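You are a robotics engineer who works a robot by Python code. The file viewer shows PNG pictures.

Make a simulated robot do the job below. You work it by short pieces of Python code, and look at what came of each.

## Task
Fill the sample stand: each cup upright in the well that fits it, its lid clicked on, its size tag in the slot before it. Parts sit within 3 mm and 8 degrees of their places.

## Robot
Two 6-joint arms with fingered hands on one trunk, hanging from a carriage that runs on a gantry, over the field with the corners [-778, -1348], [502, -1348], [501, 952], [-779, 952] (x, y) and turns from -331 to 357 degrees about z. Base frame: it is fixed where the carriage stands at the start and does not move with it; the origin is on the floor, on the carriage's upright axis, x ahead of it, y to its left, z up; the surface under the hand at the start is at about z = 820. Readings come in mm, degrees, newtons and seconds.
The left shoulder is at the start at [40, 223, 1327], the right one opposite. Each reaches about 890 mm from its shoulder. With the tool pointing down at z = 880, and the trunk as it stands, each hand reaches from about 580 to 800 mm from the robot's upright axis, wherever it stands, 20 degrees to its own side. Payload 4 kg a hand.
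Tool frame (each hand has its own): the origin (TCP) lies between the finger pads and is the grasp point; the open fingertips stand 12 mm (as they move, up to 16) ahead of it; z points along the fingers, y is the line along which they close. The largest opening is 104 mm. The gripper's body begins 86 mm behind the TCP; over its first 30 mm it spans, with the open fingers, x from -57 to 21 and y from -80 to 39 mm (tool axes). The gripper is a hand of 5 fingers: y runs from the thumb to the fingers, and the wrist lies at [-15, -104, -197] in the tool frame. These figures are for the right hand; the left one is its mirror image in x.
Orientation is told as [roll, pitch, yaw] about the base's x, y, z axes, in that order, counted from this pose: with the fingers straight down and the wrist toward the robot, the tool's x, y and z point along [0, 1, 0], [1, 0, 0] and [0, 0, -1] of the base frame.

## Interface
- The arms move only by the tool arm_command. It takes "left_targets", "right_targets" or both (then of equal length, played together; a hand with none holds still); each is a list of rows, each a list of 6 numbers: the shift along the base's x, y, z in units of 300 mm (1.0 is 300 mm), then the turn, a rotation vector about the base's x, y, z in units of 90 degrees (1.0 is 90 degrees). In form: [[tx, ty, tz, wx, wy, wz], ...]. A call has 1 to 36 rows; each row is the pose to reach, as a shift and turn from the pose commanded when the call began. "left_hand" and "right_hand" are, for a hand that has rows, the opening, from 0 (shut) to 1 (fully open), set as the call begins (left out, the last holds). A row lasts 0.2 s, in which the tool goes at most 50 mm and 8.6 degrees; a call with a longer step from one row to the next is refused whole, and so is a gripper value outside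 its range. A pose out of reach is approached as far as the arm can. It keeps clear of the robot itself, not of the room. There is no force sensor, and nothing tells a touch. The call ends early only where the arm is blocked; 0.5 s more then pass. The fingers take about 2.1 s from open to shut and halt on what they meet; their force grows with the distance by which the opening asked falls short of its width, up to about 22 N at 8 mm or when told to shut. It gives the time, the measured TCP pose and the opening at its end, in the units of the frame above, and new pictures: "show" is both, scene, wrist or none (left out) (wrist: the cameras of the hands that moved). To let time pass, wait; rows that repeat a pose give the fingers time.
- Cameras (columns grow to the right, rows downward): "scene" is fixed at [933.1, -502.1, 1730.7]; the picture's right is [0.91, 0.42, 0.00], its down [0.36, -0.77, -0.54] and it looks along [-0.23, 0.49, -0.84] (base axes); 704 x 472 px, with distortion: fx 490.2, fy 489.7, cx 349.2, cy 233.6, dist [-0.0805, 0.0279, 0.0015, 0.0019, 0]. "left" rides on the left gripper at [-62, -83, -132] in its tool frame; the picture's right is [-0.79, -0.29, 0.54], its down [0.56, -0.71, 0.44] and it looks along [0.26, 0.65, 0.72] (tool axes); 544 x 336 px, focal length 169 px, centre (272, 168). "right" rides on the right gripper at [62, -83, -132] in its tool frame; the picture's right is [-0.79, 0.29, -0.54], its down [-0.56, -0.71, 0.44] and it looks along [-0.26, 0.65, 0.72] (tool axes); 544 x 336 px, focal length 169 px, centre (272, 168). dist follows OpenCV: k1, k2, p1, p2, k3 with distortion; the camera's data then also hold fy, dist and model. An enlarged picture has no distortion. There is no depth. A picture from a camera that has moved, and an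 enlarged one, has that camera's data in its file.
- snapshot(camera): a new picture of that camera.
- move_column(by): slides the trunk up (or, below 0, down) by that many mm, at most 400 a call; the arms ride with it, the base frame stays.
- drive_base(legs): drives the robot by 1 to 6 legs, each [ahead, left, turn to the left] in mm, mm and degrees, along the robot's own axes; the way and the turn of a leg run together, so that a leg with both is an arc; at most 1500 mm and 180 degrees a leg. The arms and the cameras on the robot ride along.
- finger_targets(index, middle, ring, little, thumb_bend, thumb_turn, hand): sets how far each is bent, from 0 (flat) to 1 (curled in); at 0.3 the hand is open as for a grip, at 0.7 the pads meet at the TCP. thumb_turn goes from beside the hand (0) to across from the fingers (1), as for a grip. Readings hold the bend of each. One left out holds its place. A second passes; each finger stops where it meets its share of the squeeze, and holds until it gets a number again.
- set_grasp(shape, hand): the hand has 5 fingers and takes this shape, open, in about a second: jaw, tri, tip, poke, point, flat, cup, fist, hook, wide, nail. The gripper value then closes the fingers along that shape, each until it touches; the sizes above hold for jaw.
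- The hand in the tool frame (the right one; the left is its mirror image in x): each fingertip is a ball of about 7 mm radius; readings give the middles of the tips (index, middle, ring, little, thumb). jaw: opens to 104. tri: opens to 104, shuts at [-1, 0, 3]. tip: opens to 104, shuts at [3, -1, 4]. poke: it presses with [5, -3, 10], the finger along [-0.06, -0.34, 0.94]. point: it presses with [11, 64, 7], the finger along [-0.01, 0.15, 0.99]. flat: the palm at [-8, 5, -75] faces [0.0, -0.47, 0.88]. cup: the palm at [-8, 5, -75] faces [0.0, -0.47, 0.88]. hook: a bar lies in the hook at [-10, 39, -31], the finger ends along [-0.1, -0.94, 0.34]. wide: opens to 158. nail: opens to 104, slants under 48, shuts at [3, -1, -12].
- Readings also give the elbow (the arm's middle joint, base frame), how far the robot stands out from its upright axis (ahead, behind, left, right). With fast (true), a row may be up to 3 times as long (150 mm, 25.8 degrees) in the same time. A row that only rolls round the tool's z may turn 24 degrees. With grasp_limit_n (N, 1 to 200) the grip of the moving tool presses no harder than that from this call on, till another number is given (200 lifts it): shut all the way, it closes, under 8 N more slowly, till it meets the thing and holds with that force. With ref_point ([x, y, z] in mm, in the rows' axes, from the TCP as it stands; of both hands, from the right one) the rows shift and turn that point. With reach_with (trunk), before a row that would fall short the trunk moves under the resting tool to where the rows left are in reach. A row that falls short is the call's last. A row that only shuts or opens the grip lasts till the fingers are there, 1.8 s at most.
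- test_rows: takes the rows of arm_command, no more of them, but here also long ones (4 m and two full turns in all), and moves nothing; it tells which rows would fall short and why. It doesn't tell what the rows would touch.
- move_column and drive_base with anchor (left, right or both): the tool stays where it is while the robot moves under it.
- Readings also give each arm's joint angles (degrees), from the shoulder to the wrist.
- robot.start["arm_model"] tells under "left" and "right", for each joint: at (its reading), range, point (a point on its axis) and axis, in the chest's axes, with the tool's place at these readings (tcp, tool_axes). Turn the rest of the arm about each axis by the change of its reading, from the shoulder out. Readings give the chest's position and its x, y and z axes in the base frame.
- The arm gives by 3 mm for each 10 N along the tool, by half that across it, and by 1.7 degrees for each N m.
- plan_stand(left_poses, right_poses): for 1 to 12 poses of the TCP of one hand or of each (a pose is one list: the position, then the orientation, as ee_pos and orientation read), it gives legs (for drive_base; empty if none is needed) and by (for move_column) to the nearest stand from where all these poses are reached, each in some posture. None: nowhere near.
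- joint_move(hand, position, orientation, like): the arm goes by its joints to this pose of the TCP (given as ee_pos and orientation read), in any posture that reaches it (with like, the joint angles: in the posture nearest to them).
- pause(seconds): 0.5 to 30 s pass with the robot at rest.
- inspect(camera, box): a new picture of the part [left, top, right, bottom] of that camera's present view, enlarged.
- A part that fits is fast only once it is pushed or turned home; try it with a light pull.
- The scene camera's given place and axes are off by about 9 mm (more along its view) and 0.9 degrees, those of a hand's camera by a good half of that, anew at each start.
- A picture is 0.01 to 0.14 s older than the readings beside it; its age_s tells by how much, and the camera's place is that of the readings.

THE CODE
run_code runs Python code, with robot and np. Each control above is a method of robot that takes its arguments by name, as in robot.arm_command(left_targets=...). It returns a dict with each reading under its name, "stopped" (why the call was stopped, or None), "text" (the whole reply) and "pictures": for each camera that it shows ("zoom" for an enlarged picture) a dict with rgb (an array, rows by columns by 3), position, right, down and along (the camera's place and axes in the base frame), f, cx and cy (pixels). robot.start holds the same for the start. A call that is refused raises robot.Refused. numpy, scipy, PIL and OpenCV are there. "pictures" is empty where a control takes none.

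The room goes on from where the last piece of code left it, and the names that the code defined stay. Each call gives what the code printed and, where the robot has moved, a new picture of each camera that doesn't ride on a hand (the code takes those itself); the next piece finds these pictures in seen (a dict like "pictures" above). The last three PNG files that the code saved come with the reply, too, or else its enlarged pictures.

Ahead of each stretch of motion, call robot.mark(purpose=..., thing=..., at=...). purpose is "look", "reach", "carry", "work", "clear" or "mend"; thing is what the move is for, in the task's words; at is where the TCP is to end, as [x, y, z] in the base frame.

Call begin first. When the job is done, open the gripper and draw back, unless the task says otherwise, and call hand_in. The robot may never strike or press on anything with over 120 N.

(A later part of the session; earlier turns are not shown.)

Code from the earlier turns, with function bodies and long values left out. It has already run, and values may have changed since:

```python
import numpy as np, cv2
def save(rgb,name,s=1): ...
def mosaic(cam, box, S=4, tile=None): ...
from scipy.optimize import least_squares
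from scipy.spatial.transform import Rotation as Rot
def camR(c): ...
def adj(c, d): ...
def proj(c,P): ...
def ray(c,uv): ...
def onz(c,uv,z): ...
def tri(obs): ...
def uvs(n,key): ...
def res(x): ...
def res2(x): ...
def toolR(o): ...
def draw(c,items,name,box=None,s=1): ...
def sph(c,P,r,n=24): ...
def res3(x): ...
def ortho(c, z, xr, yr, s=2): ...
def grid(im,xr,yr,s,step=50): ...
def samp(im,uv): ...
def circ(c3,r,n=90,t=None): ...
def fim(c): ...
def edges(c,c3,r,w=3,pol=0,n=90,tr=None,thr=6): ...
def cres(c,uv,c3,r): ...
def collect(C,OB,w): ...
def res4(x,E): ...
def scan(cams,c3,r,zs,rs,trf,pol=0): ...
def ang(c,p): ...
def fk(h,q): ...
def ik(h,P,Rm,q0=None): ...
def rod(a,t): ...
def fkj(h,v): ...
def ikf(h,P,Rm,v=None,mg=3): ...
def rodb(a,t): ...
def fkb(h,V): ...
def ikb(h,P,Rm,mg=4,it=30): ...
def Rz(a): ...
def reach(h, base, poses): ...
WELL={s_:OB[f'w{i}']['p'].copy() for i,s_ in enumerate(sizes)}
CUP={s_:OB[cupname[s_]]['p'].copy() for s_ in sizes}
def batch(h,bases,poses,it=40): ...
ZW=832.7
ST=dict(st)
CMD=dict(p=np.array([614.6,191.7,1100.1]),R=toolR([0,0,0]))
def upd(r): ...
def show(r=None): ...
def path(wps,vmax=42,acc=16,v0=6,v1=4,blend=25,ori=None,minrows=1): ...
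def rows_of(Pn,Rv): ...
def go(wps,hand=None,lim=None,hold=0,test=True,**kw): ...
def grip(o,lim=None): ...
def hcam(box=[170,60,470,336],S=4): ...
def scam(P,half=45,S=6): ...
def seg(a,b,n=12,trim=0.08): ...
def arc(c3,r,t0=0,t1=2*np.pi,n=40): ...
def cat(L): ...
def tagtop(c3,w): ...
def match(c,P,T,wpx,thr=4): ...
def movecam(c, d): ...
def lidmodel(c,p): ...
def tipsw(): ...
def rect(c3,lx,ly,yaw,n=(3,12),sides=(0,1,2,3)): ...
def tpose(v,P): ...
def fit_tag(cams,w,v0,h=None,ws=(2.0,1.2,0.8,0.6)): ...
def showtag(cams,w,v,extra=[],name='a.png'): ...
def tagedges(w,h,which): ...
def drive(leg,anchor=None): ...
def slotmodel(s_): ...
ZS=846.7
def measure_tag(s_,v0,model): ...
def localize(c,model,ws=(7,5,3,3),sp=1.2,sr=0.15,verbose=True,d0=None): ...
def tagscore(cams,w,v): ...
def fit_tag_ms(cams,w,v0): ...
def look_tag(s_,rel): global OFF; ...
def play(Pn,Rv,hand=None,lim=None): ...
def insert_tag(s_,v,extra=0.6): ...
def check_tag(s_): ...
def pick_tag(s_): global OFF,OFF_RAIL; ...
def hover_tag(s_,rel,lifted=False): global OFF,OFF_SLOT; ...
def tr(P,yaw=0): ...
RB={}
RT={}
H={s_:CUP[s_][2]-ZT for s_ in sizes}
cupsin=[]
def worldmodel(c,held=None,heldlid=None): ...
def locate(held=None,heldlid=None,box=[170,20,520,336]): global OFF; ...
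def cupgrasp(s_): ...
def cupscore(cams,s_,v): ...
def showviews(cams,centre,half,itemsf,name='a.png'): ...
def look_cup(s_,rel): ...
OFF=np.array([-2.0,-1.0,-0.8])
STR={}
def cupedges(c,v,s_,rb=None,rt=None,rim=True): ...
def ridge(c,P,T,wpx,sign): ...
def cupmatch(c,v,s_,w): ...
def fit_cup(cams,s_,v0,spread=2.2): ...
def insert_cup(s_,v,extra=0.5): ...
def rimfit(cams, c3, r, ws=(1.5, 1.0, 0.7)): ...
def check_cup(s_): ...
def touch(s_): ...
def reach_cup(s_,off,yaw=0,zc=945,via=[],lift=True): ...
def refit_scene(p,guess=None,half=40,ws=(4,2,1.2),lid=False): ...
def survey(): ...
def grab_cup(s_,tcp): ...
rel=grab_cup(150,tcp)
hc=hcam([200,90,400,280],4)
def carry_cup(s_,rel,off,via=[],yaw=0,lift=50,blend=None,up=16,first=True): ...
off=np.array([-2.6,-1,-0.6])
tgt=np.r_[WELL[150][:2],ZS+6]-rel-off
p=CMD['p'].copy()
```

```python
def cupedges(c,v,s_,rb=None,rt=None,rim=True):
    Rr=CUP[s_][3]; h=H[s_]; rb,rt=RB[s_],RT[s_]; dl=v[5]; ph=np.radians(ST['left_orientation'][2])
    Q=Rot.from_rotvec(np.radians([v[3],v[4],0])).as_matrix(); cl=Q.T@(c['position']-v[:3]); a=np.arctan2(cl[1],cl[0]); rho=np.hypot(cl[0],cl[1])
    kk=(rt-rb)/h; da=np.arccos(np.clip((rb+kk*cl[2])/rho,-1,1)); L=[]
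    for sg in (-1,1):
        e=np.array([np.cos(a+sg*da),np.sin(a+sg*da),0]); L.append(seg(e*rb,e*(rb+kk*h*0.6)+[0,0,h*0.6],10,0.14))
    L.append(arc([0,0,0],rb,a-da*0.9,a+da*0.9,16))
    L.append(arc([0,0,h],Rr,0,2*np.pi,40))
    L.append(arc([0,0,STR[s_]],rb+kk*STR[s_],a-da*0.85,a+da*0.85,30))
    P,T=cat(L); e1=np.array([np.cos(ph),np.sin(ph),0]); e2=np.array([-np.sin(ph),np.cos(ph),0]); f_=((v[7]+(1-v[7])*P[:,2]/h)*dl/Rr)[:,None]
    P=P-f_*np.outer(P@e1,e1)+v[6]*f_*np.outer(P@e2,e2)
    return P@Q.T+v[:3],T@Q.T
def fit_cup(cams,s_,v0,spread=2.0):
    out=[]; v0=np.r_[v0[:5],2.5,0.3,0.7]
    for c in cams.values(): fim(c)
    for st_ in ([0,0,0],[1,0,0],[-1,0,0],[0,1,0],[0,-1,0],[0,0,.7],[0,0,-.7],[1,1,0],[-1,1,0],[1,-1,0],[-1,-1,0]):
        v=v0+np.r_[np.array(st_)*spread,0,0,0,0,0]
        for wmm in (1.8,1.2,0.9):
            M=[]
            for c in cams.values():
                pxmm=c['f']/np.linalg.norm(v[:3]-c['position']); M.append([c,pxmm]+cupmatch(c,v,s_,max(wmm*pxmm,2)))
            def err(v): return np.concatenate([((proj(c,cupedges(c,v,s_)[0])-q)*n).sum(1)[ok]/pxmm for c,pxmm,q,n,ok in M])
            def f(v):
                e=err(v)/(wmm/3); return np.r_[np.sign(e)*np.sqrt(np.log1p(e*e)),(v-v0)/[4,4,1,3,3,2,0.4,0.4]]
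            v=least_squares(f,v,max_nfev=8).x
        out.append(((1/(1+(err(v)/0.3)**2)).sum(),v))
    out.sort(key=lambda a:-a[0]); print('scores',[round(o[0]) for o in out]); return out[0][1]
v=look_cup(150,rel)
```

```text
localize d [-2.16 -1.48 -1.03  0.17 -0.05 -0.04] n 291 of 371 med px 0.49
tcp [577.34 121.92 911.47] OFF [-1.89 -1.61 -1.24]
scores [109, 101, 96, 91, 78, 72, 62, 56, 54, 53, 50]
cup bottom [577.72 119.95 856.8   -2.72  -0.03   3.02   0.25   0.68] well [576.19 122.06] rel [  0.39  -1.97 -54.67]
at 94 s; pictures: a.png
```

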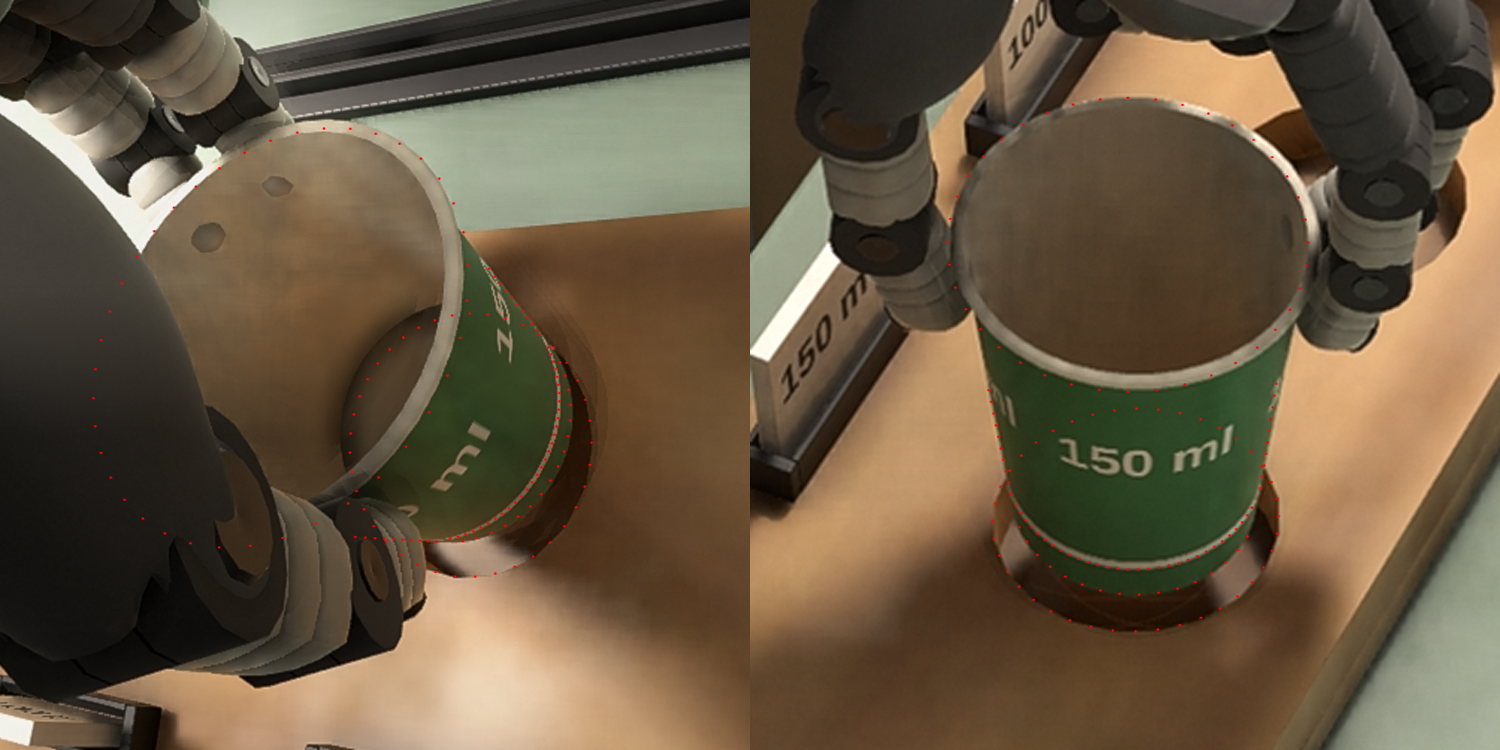

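```python
hn=hcam([200,90,400,280],4)
a=hc['rgb'][250:650,150:550]; b=hn['rgb'][250:650,150:550]
save(np.hstack([a,b,(a//2+b//2)]),'a.png',1.6)
```

```text
at 94 s; pictures: a.png
```

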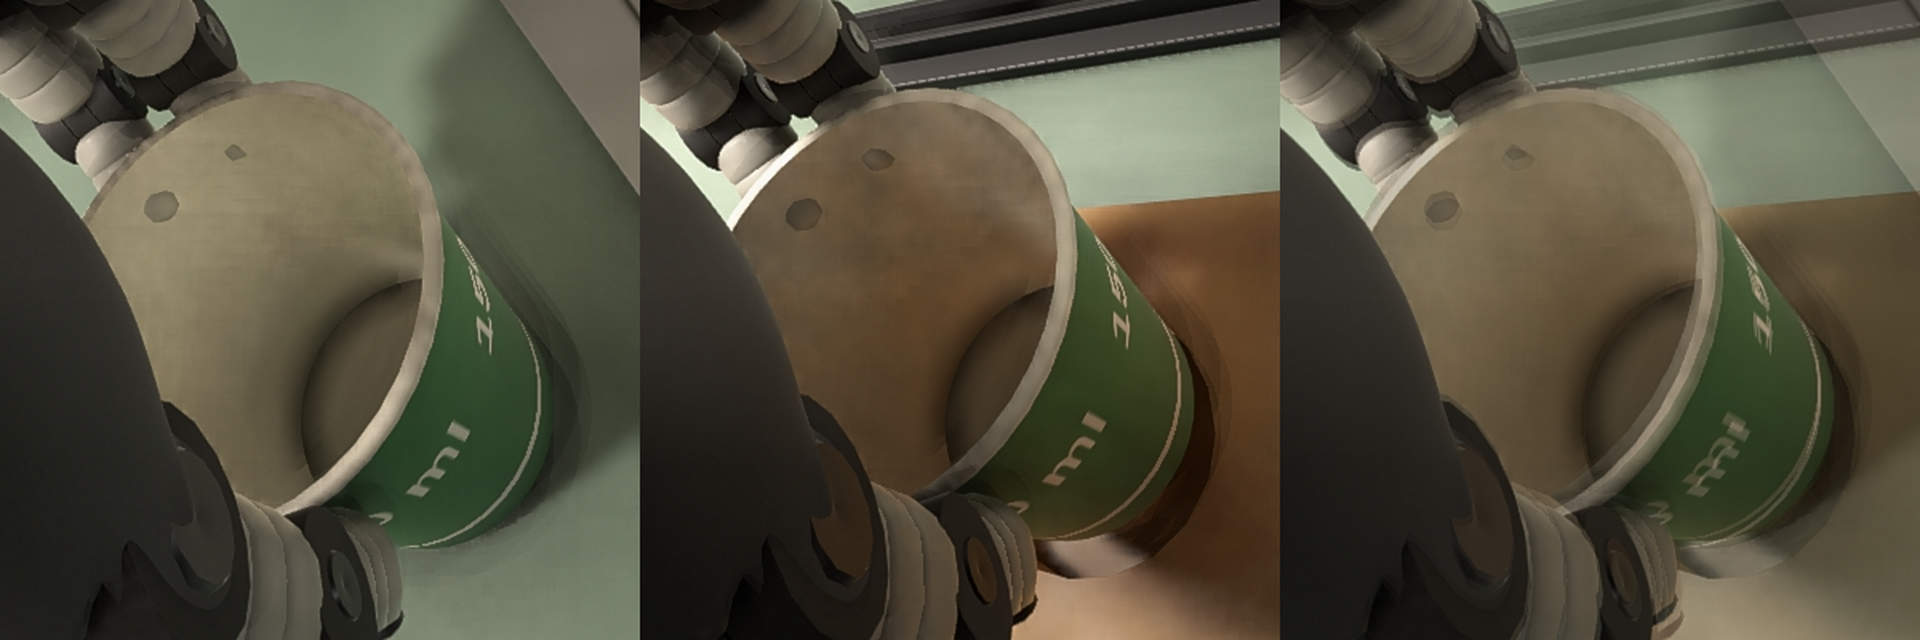

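```python
def insert_cup(s_,v,extra=0.8):
    b=v[:3].copy(); tcp=CMD['p']+OFF
    Q=Rot.from_rotvec(np.radians([v[3],v[4],0])).as_matrix().T; rv=Rot.from_matrix(Q).as_rotvec()
    arm=Q@(tcp-b); z0=b[2]; z1=min(z0-0.5,ZS+2.0); zE=ZW-extra
    Pn=[tcp+0.7*(np.r_[WELL[s_][:2],z0]+arm-tcp)+[0,0,(z1-z0)*0.4]]; Rv=[rv*0.7]
    for z_ in (z1,z1+(zE-z1)*0.25,z1+(zE-z1)*0.57,z1+(zE-z1)*0.85,zE):
        Pn.append(np.r_[WELL[s_][:2],z_]+arm); Rv.append(rv)
    play(np.array(Pn)-OFF,np.array(Rv))
insert_cup(150,v); grip(0.80); check_cup(150); cupsin.append(150); survey()
```

```text
t 95.8 stopped None tcp [580.6, 123.0, 886.8] [2.4, -1.4, 30.0] cmd [577.7 123.  887.8] open 52.3 q [-21.3, 48.9, 0.0, 111.6, 12.2, -60.6, 56.0] base [175.2, -393.5, 0.0] chest 1327.4
t 97.2 stopped None tcp [580.4, 123.0, 886.6] [2.5, -1.3, 30.1] cmd [577.7 123.  887.8] open 85.0 q [-21.3, 48.9, 0.0, 111.6, 12.1, -60.6, 56.0] base [175.2, -393.5, 0.0] chest 1327.4
 tips [[-9.6, 47.7, 3.7], [9.8, 49.2, 3.6], [25.0, -6.8, -55.6], [42.3, -9.8, -61.9], [-0.2, -48.0, 2.8]]
localize d [-2.39 -0.59 -1.24  0.15 -0.12 -0.08] n 274 of 354 med px 0.51
tcp [578.01 122.41 885.36] OFF [ 0.29 -0.63 -2.48]
rim [577.87 122.47 897.15   1.23   0.1    0.19  -0.06] vs [576.19 122.06 896.58] score 86
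cup 100 [ 0.1 -0. ] 1.0 | cup 200 [0.1 0.2] 0.97 | cup 250 [ 0.  -0.1] 1.0 | cup 350 [0.1 0.1] 0.9 | 
lid 65 [ 0.1 -0. ] 1.0 | lid 100 [ 0.1 -0.1] 1.0 | lid 150 [-0.1  0.1] 1.0 | lid 200 [-0.1  0. ] 1.0 | lid 250 [-0.   0.1] 1.0 | lid 350 [ 0.1 -0. ] 1.0 |
at 97 s; pictures: scene, b.png
```

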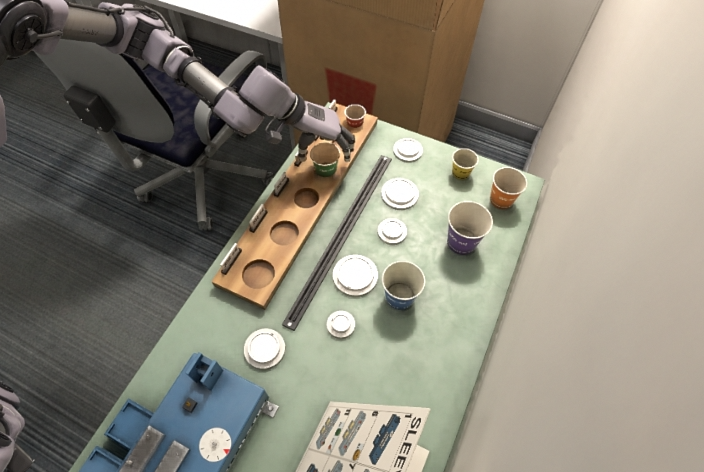

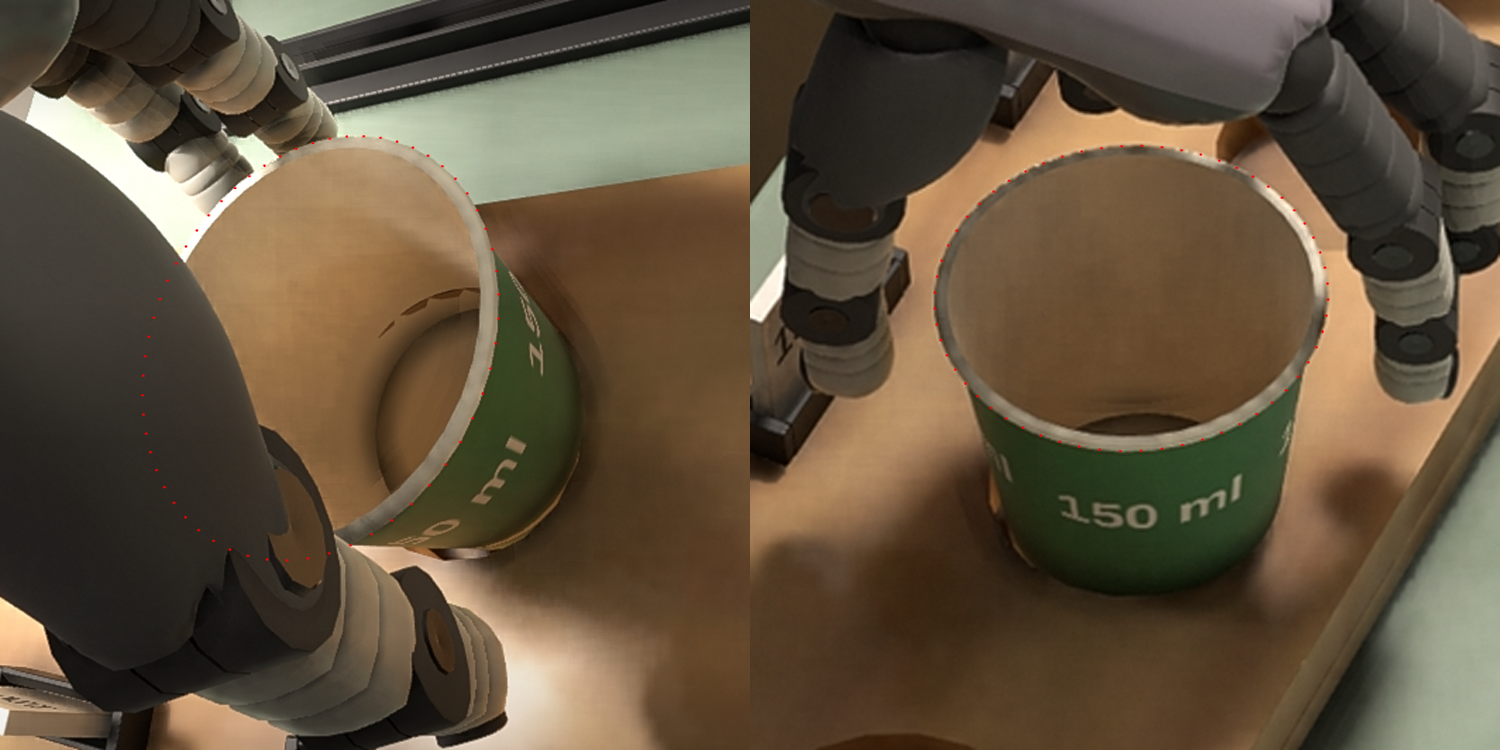

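```python
def cupgrasp(s_): return np.array([CUP[s_][0]+0.3,CUP[s_][1]-0.3,CUP[s_][2]-4])
g=cupgrasp(250)-np.array([-1.6,-0.2,-2.4]); p=CMD['p'].copy()
robot.mark(purpose='reach',thing='250 ml cup',at=list(g))
go([p+[2,0,30],[680,50,935],[g[0],g[1],945],g],ori=[0,0,0],hand=0.96,blend=[8,50,24],vmax=42,acc=9)
hc2,tcp=locate(); print('want',cupgrasp(250)); survey()
assert np.abs(tcp-cupgrasp(250)).max()<3.5
rel=grab_cup(250,tcp)
save(hcam([200,90,400,280],4)['rgb'],'a.png')
```

```text
t 100.4 stopped None tcp [854.2, -88.8, 892.2] [0.1, 0.0, -0.1] cmd [855.3 -89.2 893.2] open 95.6 q [35.9, 3.8, 0.0, 64.1, 4.2, -63.3, -2.0] base [175.2, -393.5, 0.0] chest 1327.4
localize d [-3.24 -0.73 -2.46 -0.22 -0.09  0.01] n 78 of 99 med px 0.27
tcp [850.96 -89.53 889.74] OFF [-4.34 -0.33 -3.42]
want [853.7  -89.4  890.75]
cup 100 [ 0.1 -0. ] 1.0 | cup 200 [0.1 0.2] 0.97 | cup 250 [ 0.6 -0.5] 0.44 | cup 350 [0.1 0.2] 0.97 | 
lid 65 [ 0.1 -0. ] 1.0 | lid 100 [-1.3  1.1] 0 | lid 150 [-0.1  0.1] 1.0 | lid 200 [-0.1  0. ] 1.0 | lid 250 [-0.1  0. ] 0.69 | lid 350 [ 0.1 -0. ] 0.92 | 
t 101.5 stopped None tcp [854.3, -88.7, 892.5] [0.2, 0.0, -0.1] cmd [855.3 -89.2 893.2] open 71.6 q [35.9, 3.8, 0.0, 64.2, 4.1, -63.2, -1.9] base [175.2, -393.5, 0.0] chest 1327.4
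 tips [[-9.8, 44.8, 4.5], [10.5, 44.2, 4.4], [26.1, -7.0, -57.9], [42.1, -9.0, -62.9], [0.5, -42.8, 2.4]]
touch opening 73.6
at 102 s; pictures: scene, a.png
```

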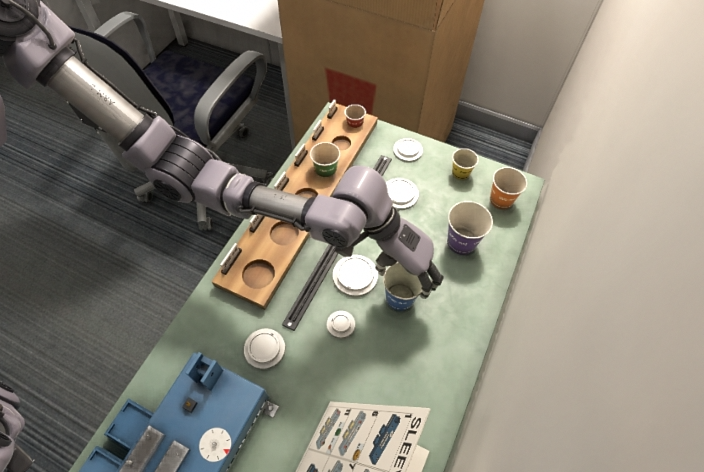

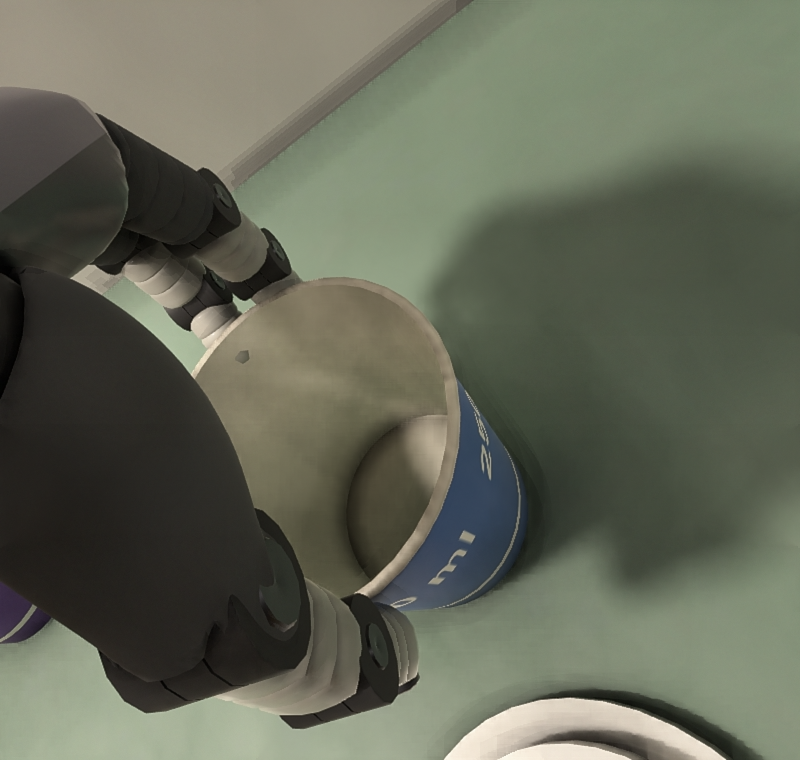

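```python
v=carry_cup(250,rel+[0,0,1.5],np.array([-3,-0.6,-0.8]),yaw=0,up=14,blend=[30,14])
```

```text
t 104.5 stopped None tcp [581.3, -71.1, 922.2] [0.1, 0.0, 0.0] cmd [579.9 -71.7 923. ] open 67.8 q [-11.6, 17.9, 0.0, 130.0, 11.8, -80.3, 11.5] base [175.2, -393.5, 0.0] chest 1327.4
localize d [-4.45 -0.9  -1.09  0.02 -0.22 -0.05] n 246 of 375 med px 0.76
tcp [576.85 -72.   921.11] OFF [-3.02 -0.34 -1.92]
scores [107, 91, 87, 83, 82, 74, 72, 70, 59, 58, 44]
cup bottom [579.06 -76.44 853.4   -3.13   0.32   3.44   0.     0.86] well [578.1  -72.04] rel [  2.2   -4.44 -67.71]
at 105 s; pictures: scene, a.png
```

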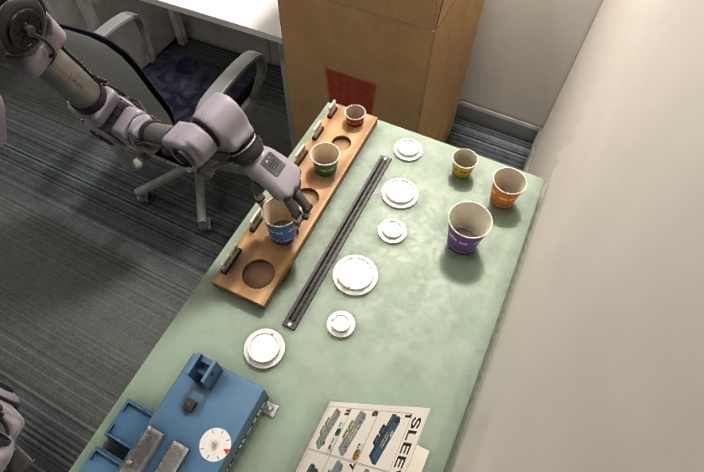

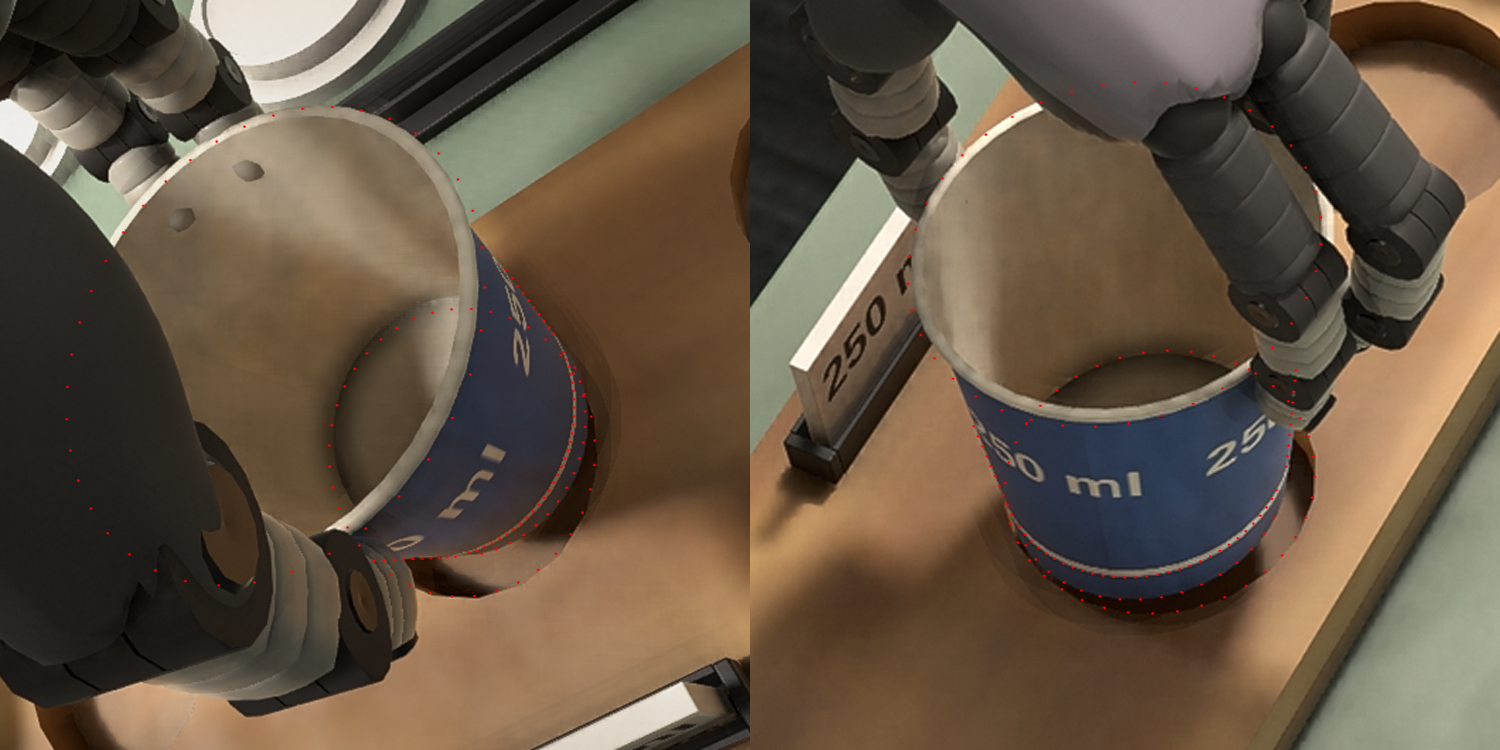

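```python
v[1]+=0.4
insert_cup(250,v)
hc2,tcp=locate(held=250)
grip(0.94); check_cup(250); cupsin.append(250); survey()
```

```text
t 106.2 stopped None tcp [579.3, -70.0, 899.9] [3.1, 0.0, -0.2] cmd [578.5 -71.4 901.6] open 66.8 q [-12.2, 13.2, 0.0, 127.1, 6.3, -77.5, 6.8] base [175.2, -393.5, 0.0] chest 1327.4
localize d [-3.92 -0.32 -2.57 -0.05 -0.25 -0.13] n 227 of 364 med px 0.77
tcp [575.38 -70.32 897.33] OFF [-3.17  1.04 -4.32]
t 107.5 stopped None tcp [579.5, -70.1, 900.0] [3.1, -0.1, -0.1] cmd [578.5 -71.4 901.6] open 96.0 q [-12.2, 13.2, 0.0, 127.1, 6.3, -77.5, 6.8] base [175.2, -393.5, 0.0] chest 1327.4
 tips [[-11.0, 55.7, 3.7], [10.3, 56.0, 3.8], [26.5, -6.8, -55.0], [41.6, -9.0, -61.2], [-0.3, -56.0, 3.4]]
localize d [-3.16 -0.99 -1.98  0.08 -0.03 -0.1 ] n 228 of 364 med px 0.72
tcp [576.34 -71.09 898.02] OFF [-2.21  0.27 -3.62]
rim [578.57 -72.72 908.67  -0.84   0.06   0.13   0.61] vs [578.1  -72.04 908.75] score 56
cup 100 [ 0.1 -0. ] 1.0 | cup 200 [0.1 0.2] 0.97 | cup 350 [0.1 0.1] 0.9 | 
lid 65 [ 0.1 -0. ] 1.0 | lid 100 [ 0.1 -0.1] 1.0 | lid 150 [-0.1  0.1] 1.0 | lid 200 [-0.1  0. ] 1.0 | lid 250 [-0.   0.1] 1.0 | lid 350 [ 0.1 -0. ] 1.0 |
at 108 s; pictures: scene, b.png
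```

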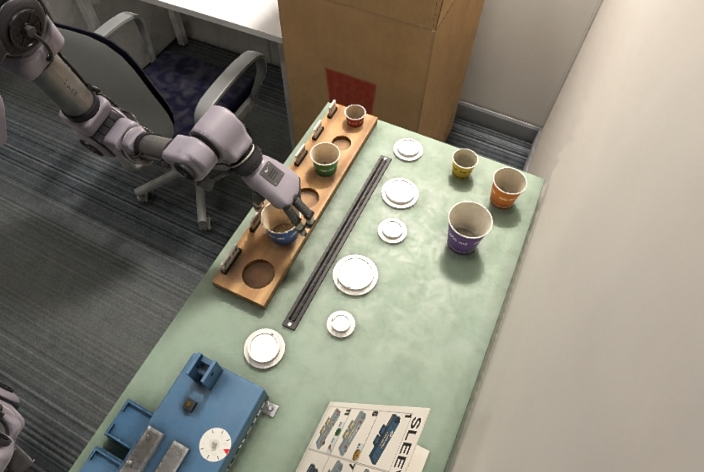

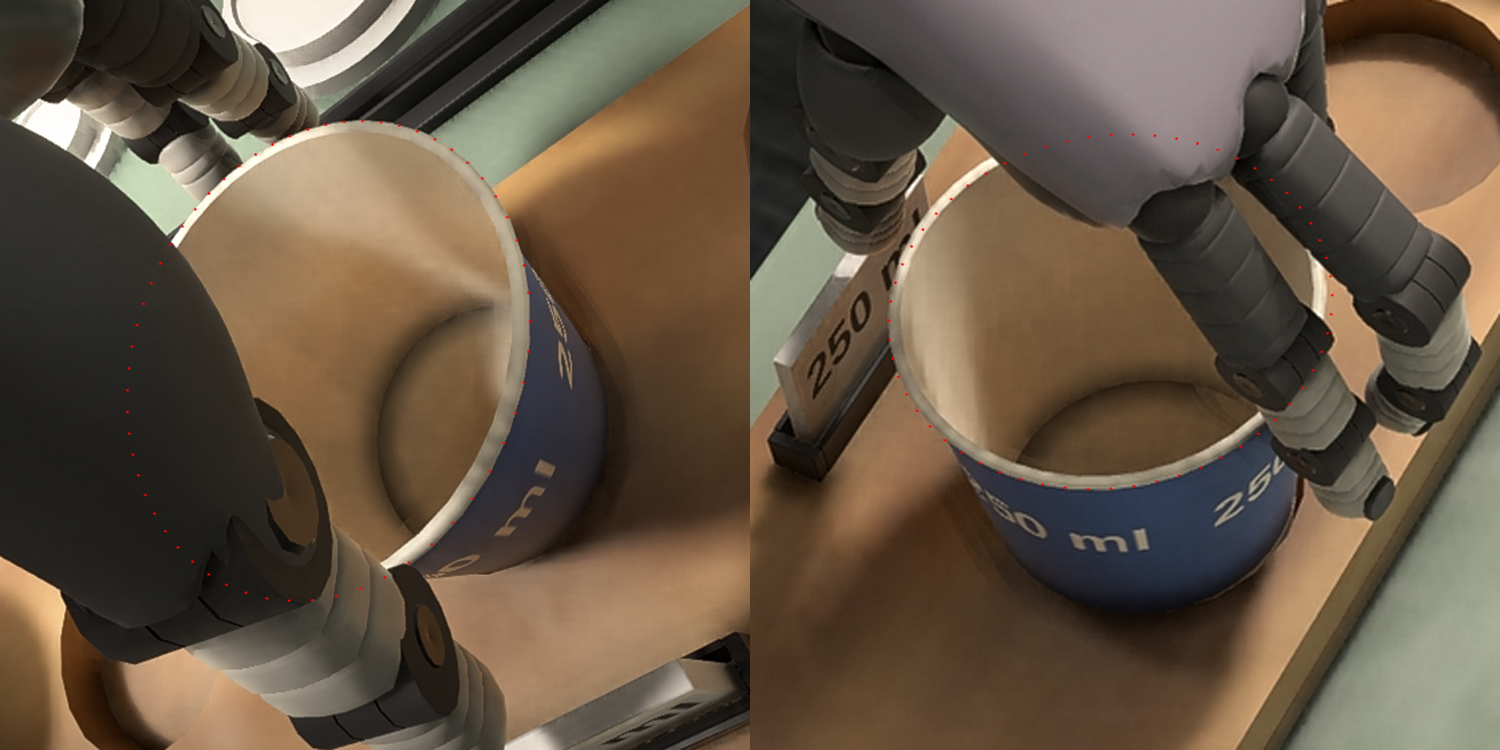

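```python
robot.mark(purpose='reach',thing='100 ml cup',at=list(cupgrasp(100)))
p=CMD['p'].copy(); go([p+[0,0,36],[690,-40,945]],ori=[0,0,0],blend=14,vmax=38,acc=10)
drive([-12,285,0])
g=cupgrasp(100)-np.array([-2.8,-0.4,-2.8])
go([g+[0,0,58],g],ori=[0,0,0],hand=0.76,blend=36,vmax=40,acc=9)
hc2,tcp=locate(); print('want',cupgrasp(100)); survey()
for s_ in (200,350): print('well',s_,[ (refit_scene(WELL[s_],ws=(1.5,1))[0]-WELL[s_])[:2]])
assert np.abs(tcp-cupgrasp(100)).max()<3.5
rel=grab_cup(100,tcp)
save(hcam([200,90,400,280],4)['rgb'],'a.png')
```

```text
t 109.4 stopped None tcp [691.5, -38.3, 944.2] [0.0, 0.3, -0.1] cmd [690. -40. 945.] open 95.9 q [9.3, 19.0, 0.0, 111.4, 17.0, -83.1, 6.9] base [175.2, -393.5, 0.0] chest 1327.4
t 111.7 stopped None tcp [677.8, 248.7, 944.2] [0.0, 0.2, 0.3] cmd [677.8 248.7 944.2] open 95.9 q [9.3, 18.8, 0.0, 111.5, 16.7, -83.0, 6.8] base [163.6, -103.1, 0.2] chest 1327.2
t 114.1 stopped None tcp [866.0, 268.9, 871.3] [0.0, 0.1, 0.0] cmd [864.  269.7 870.6] open 78.8 q [44.5, 10.3, 0.0, 44.7, 12.8, -53.2, -9.3] base [163.6, -102.6, 0.2] chest 1327.2
localize d [-3.22  0.21 -3.17 -0.17  0.13 -0.09] n 68 of 84 med px 0.27
tcp [862.78 269.11 868.13] OFF [-1.26 -0.57 -2.5 ]
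want [861.24 269.28 867.84]
cup 100 [ 0.1 -0.1] 0.43 | cup 200 [0.1 0.1] 0.99 | cup 350 [0.1 0.1] 0.9 | 
lid 65 [ 0.1 -0. ] 1.0 | lid 100 [ 0.1 -0. ] 1.0 | lid 150 [-0.1  0.1] 1.0 | lid 200 [-0.1  0. ] 0.58 | lid 250 [-0.1  0.1] 1.0 | lid 350 [ 0.1 -0. ] 1.0 | 
well 200 [array([0., 0.])]
well 350 [array([0., 0.])]
t 115.4 stopped None tcp [864.3, 268.9, 872.5] [0.0, 0.1, 0.0] cmd [864.  269.7 870.6] open 49.1 q [44.4, 10.2, 0.0, 45.0, 12.8, -53.3, -9.2] base [163.6, -102.6, 0.2] chest 1327.2
 tips [[-8.0, 32.3, 3.7], [9.9, 31.0, 3.8], [26.1, -7.6, -55.8], [41.5, -9.5, -62.7], [1.3, -33.2, 3.0]]
touch opening 51.1
at 115 s; pictures: scene, a.png
```

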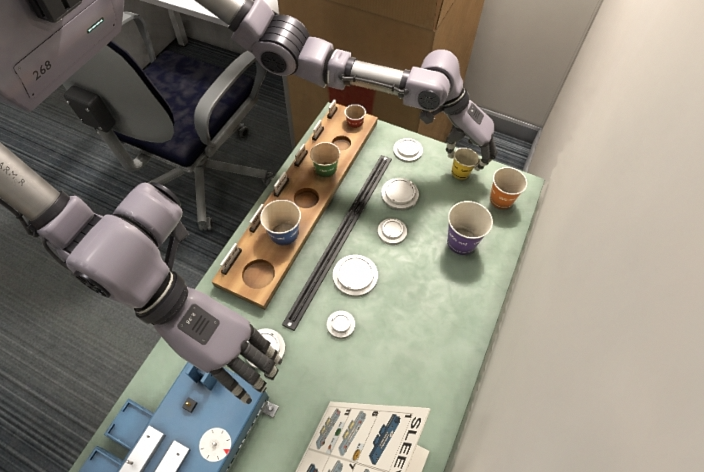

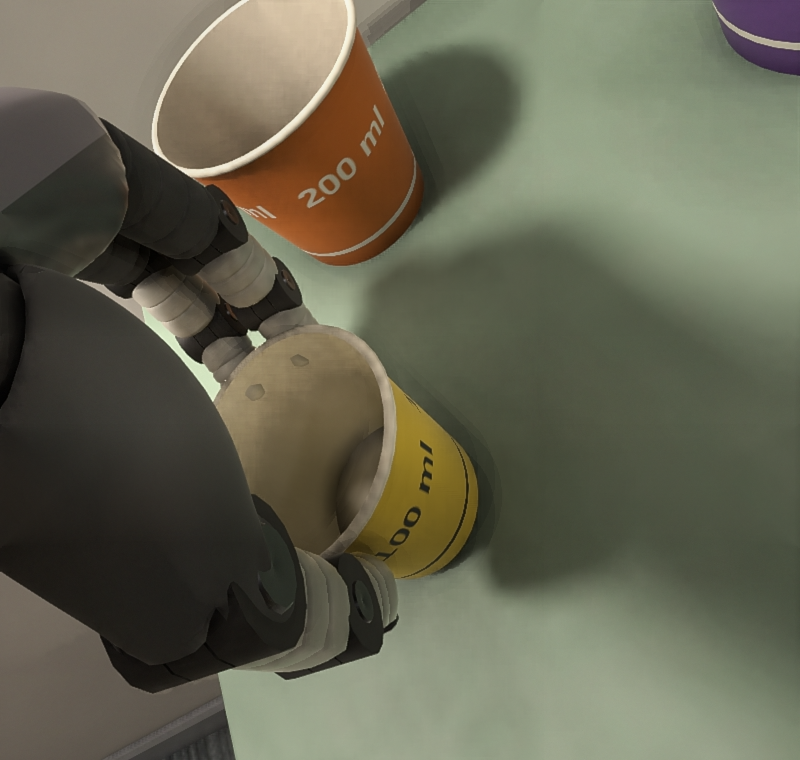

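```python
v=carry_cup(100,rel+[0,0,1.5],np.array([-3,-0.5,-1.5]),via=[[670,214,920]],yaw=0,up=14,lift=48,blend=[30,50,14])
```

```text
t 118.7 stopped None tcp [577.5, 207.1, 902.6] [0.0, 0.1, 0.0] cmd [579.3 208.4 902.1] open 44.7 q [-9.9, 13.4, 0.0, 125.6, 9.4, -78.2, 7.8] base [163.6, -102.6, 0.2] chest 1327.2
localize d [-2.52 -0.06 -0.73 -0.22 -0.2   0.08] n 275 of 335 med px 0.48
tcp [574.98 207.04 901.87] OFF [-4.3  -1.37 -0.26]
scores [103, 102, 80, 76, 73, 70, 70, 69, 65, 61, 59]
cup bottom [574.82 203.82 857.33  -2.66   2.32   3.35  -0.39   0.5 ] well [575.36 208.14] rel [ -0.17  -3.21 -44.54]
at 119 s; pictures: scene, a.png
```

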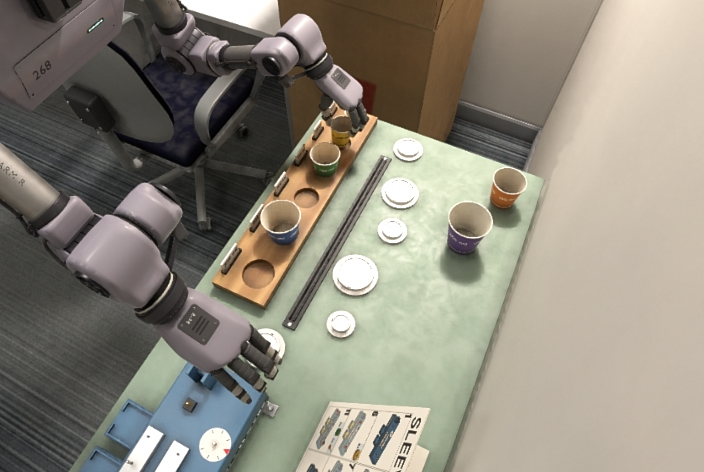

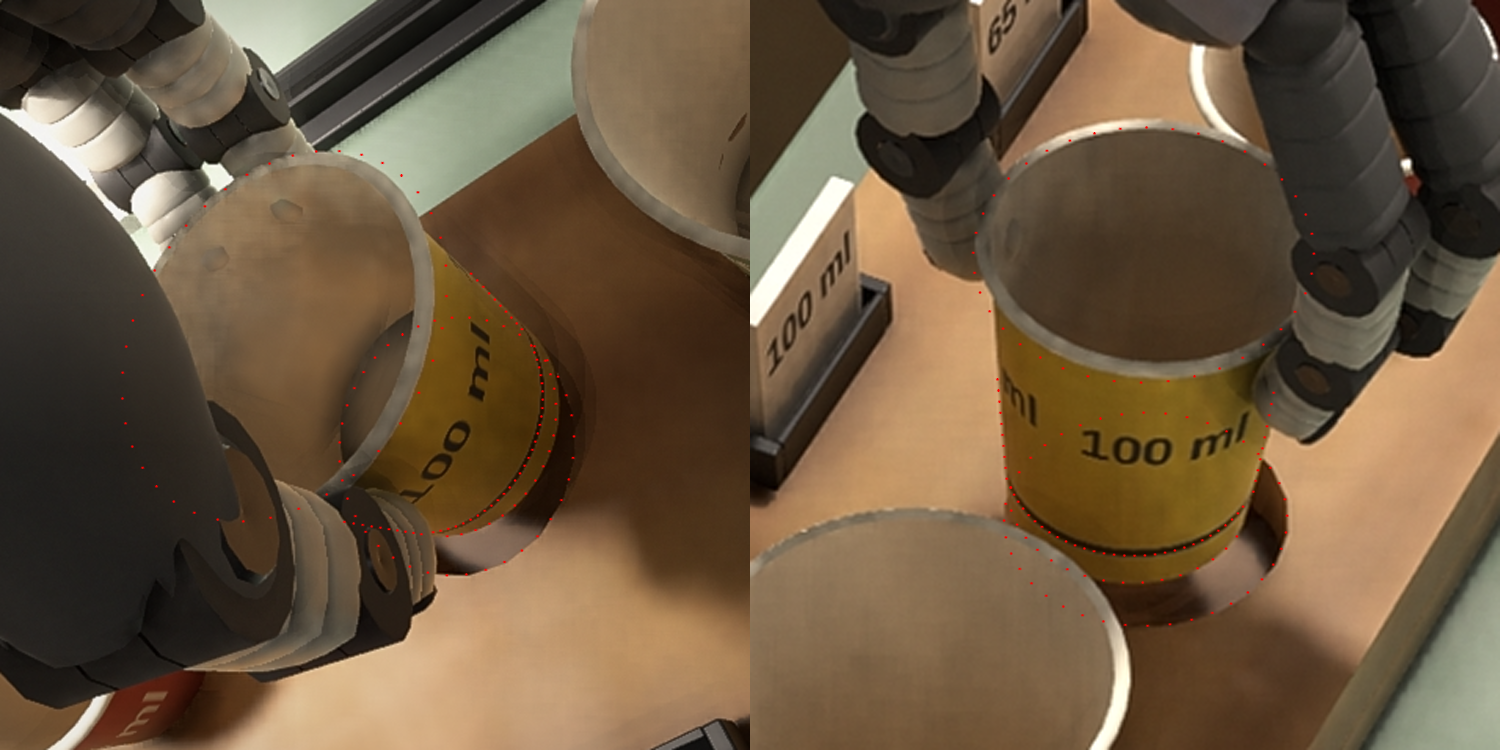

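```python
def fit_cup(cams,s_,v0,spread=1.6):
    out=[]; v0=np.r_[v0[:5],3,0.3,0.95]
    for c in cams.values(): fim(c)
    starts=[[dx,dy,dz,rl,0] for dx,dy,dz in ([0,0,0],[1.6,0,0],[-1.6,0,0],[0,1.6,0],[0,-1.6,0],[0,-1.2,2],[0,1.2,-2]) for rl in (-2,1)]
    for st_ in starts:
        v=v0+np.r_[st_,0,0,0]
        for wmm in (1.8,1.2,0.9):
            M=[]
            for c in cams.values():
                pxmm=c['f']/np.linalg.norm(v[:3]-c['position']); M.append([c,pxmm]+cupmatch(c,v,s_,max(wmm*pxmm,2)))
            def err(v): return np.concatenate([((proj(c,cupedges(c,v,s_)[0])-q)*n).sum(1)[ok]/pxmm for c,pxmm,q,n,ok in M])
            def f(v):
                e=err(v)/(wmm/3); return np.r_[np.sign(e)*np.sqrt(np.log1p(e*e)),(v-v0)/[4,4,2,3,3,1.5,0.25,0.15]]
            v=least_squares(f,v,max_nfev=8).x
        out.append(((1/(1+(err(v)/0.3)**2)).sum(),v))
    out.sort(key=lambda a:-a[0]); print('scores',[round(o[0]) for o in out]); return out[0][1]
def look_cup(s_,rel,tilt=(-3,0.5)):
    hc2,tcp=locate(held=s_); b0=tcp+rel; sc_=scam(b0+[0,0,H[s_]/2],30+H[s_]*0.17); cams=dict(H=hc2,S=sc_)
    v=fit_cup(cams,s_,np.r_[b0,tilt]); print('cup bottom',v,'well',WELL[s_][:2],'rel',v[:3]-tcp)
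    showviews(cams,v[:3]+[0,0,H[s_]/2],35+H[s_]*0.5,lambda c:[cupedges(c,v,s_)[0],circ(WELL[s_][:3],WELL[s_][3],40)]); return v
v=look_cup(100,np.array([-0.2,-3.2,-44.5]),(-4,1.5))
```

```text
localize d [-2.52 -0.06 -0.73 -0.21 -0.2   0.07] n 275 of 335 med px 0.5
tcp [574.98 207.04 901.87] OFF [-4.3  -1.37 -0.26]
scores [131, 131, 130, 130, 130, 130, 129, 128, 128, 126, 126, 124, 124, 122]
cup bottom [574.86 203.56 856.97  -6.33   1.99   2.34   0.23   0.83] well [575.36 208.14] rel [ -0.12  -3.48 -44.9 ]
at 119 s; pictures: a.png
```

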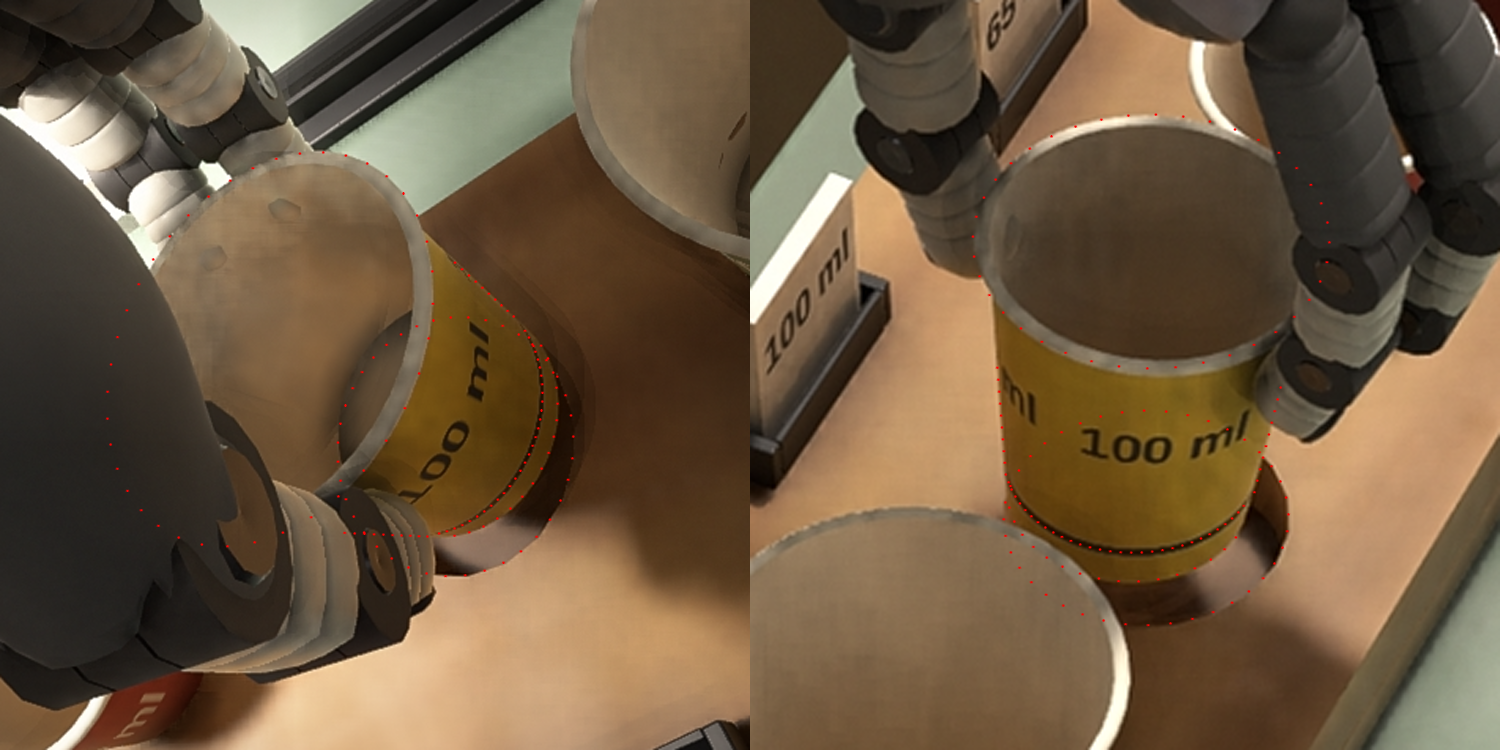

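```python
insert_cup(100,v,extra=0.2); grip(0.72); check_cup(100); cupsin.append(100); survey()
```

```text
t 120.3 stopped None tcp [577.6, 207.8, 878.0] [6.2, -2.0, 0.0] cmd [578.2 208.  877.7] open 44.5 q [-11.4, 6.0, 0.0, 121.9, -1.1, -71.6, 0.9] base [163.6, -102.6, 0.2] chest 1327.2
t 121.7 stopped None tcp [577.5, 207.8, 877.8] [6.2, -2.0, 0.0] cmd [578.2 208.  877.7] open 77.1 q [-11.4, 6.0, 0.0, 121.9, -1.1, -71.6, 0.9] base [163.6, -102.6, 0.2] chest 1327.2
 tips [[-9.6, 43.5, 4.1], [10.4, 43.8, 3.9], [26.2, -7.0, -55.0], [41.7, -8.7, -62.1], [0.5, -45.9, 2.6]]
localize d [-3.04  0.35 -0.97 -0.33 -0.06 -0.14] n 235 of 302 med px 0.52
tcp [574.46 208.15 876.83] OFF [-3.77  0.14 -0.92]
rim [576.01 208.53 885.29   1.63  -0.02   0.08  -0.17] vs [575.36 208.14 885.84] score 68
cup 200 [0.1 0.1] 0.97 | cup 350 [0.1 0.1] 0.92 | 
lid 65 [ 0.1 -0. ] 1.0 | lid 100 [ 0.1 -0. ] 1.0 | lid 150 [-0.1  0.1] 1.0 | lid 200 [-0.1  0. ] 0.6 | lid 250 [-0.   0.1] 1.0 | lid 350 [ 0.1 -0. ] 1.0 |
at 122 s; pictures: scene, b.png
```

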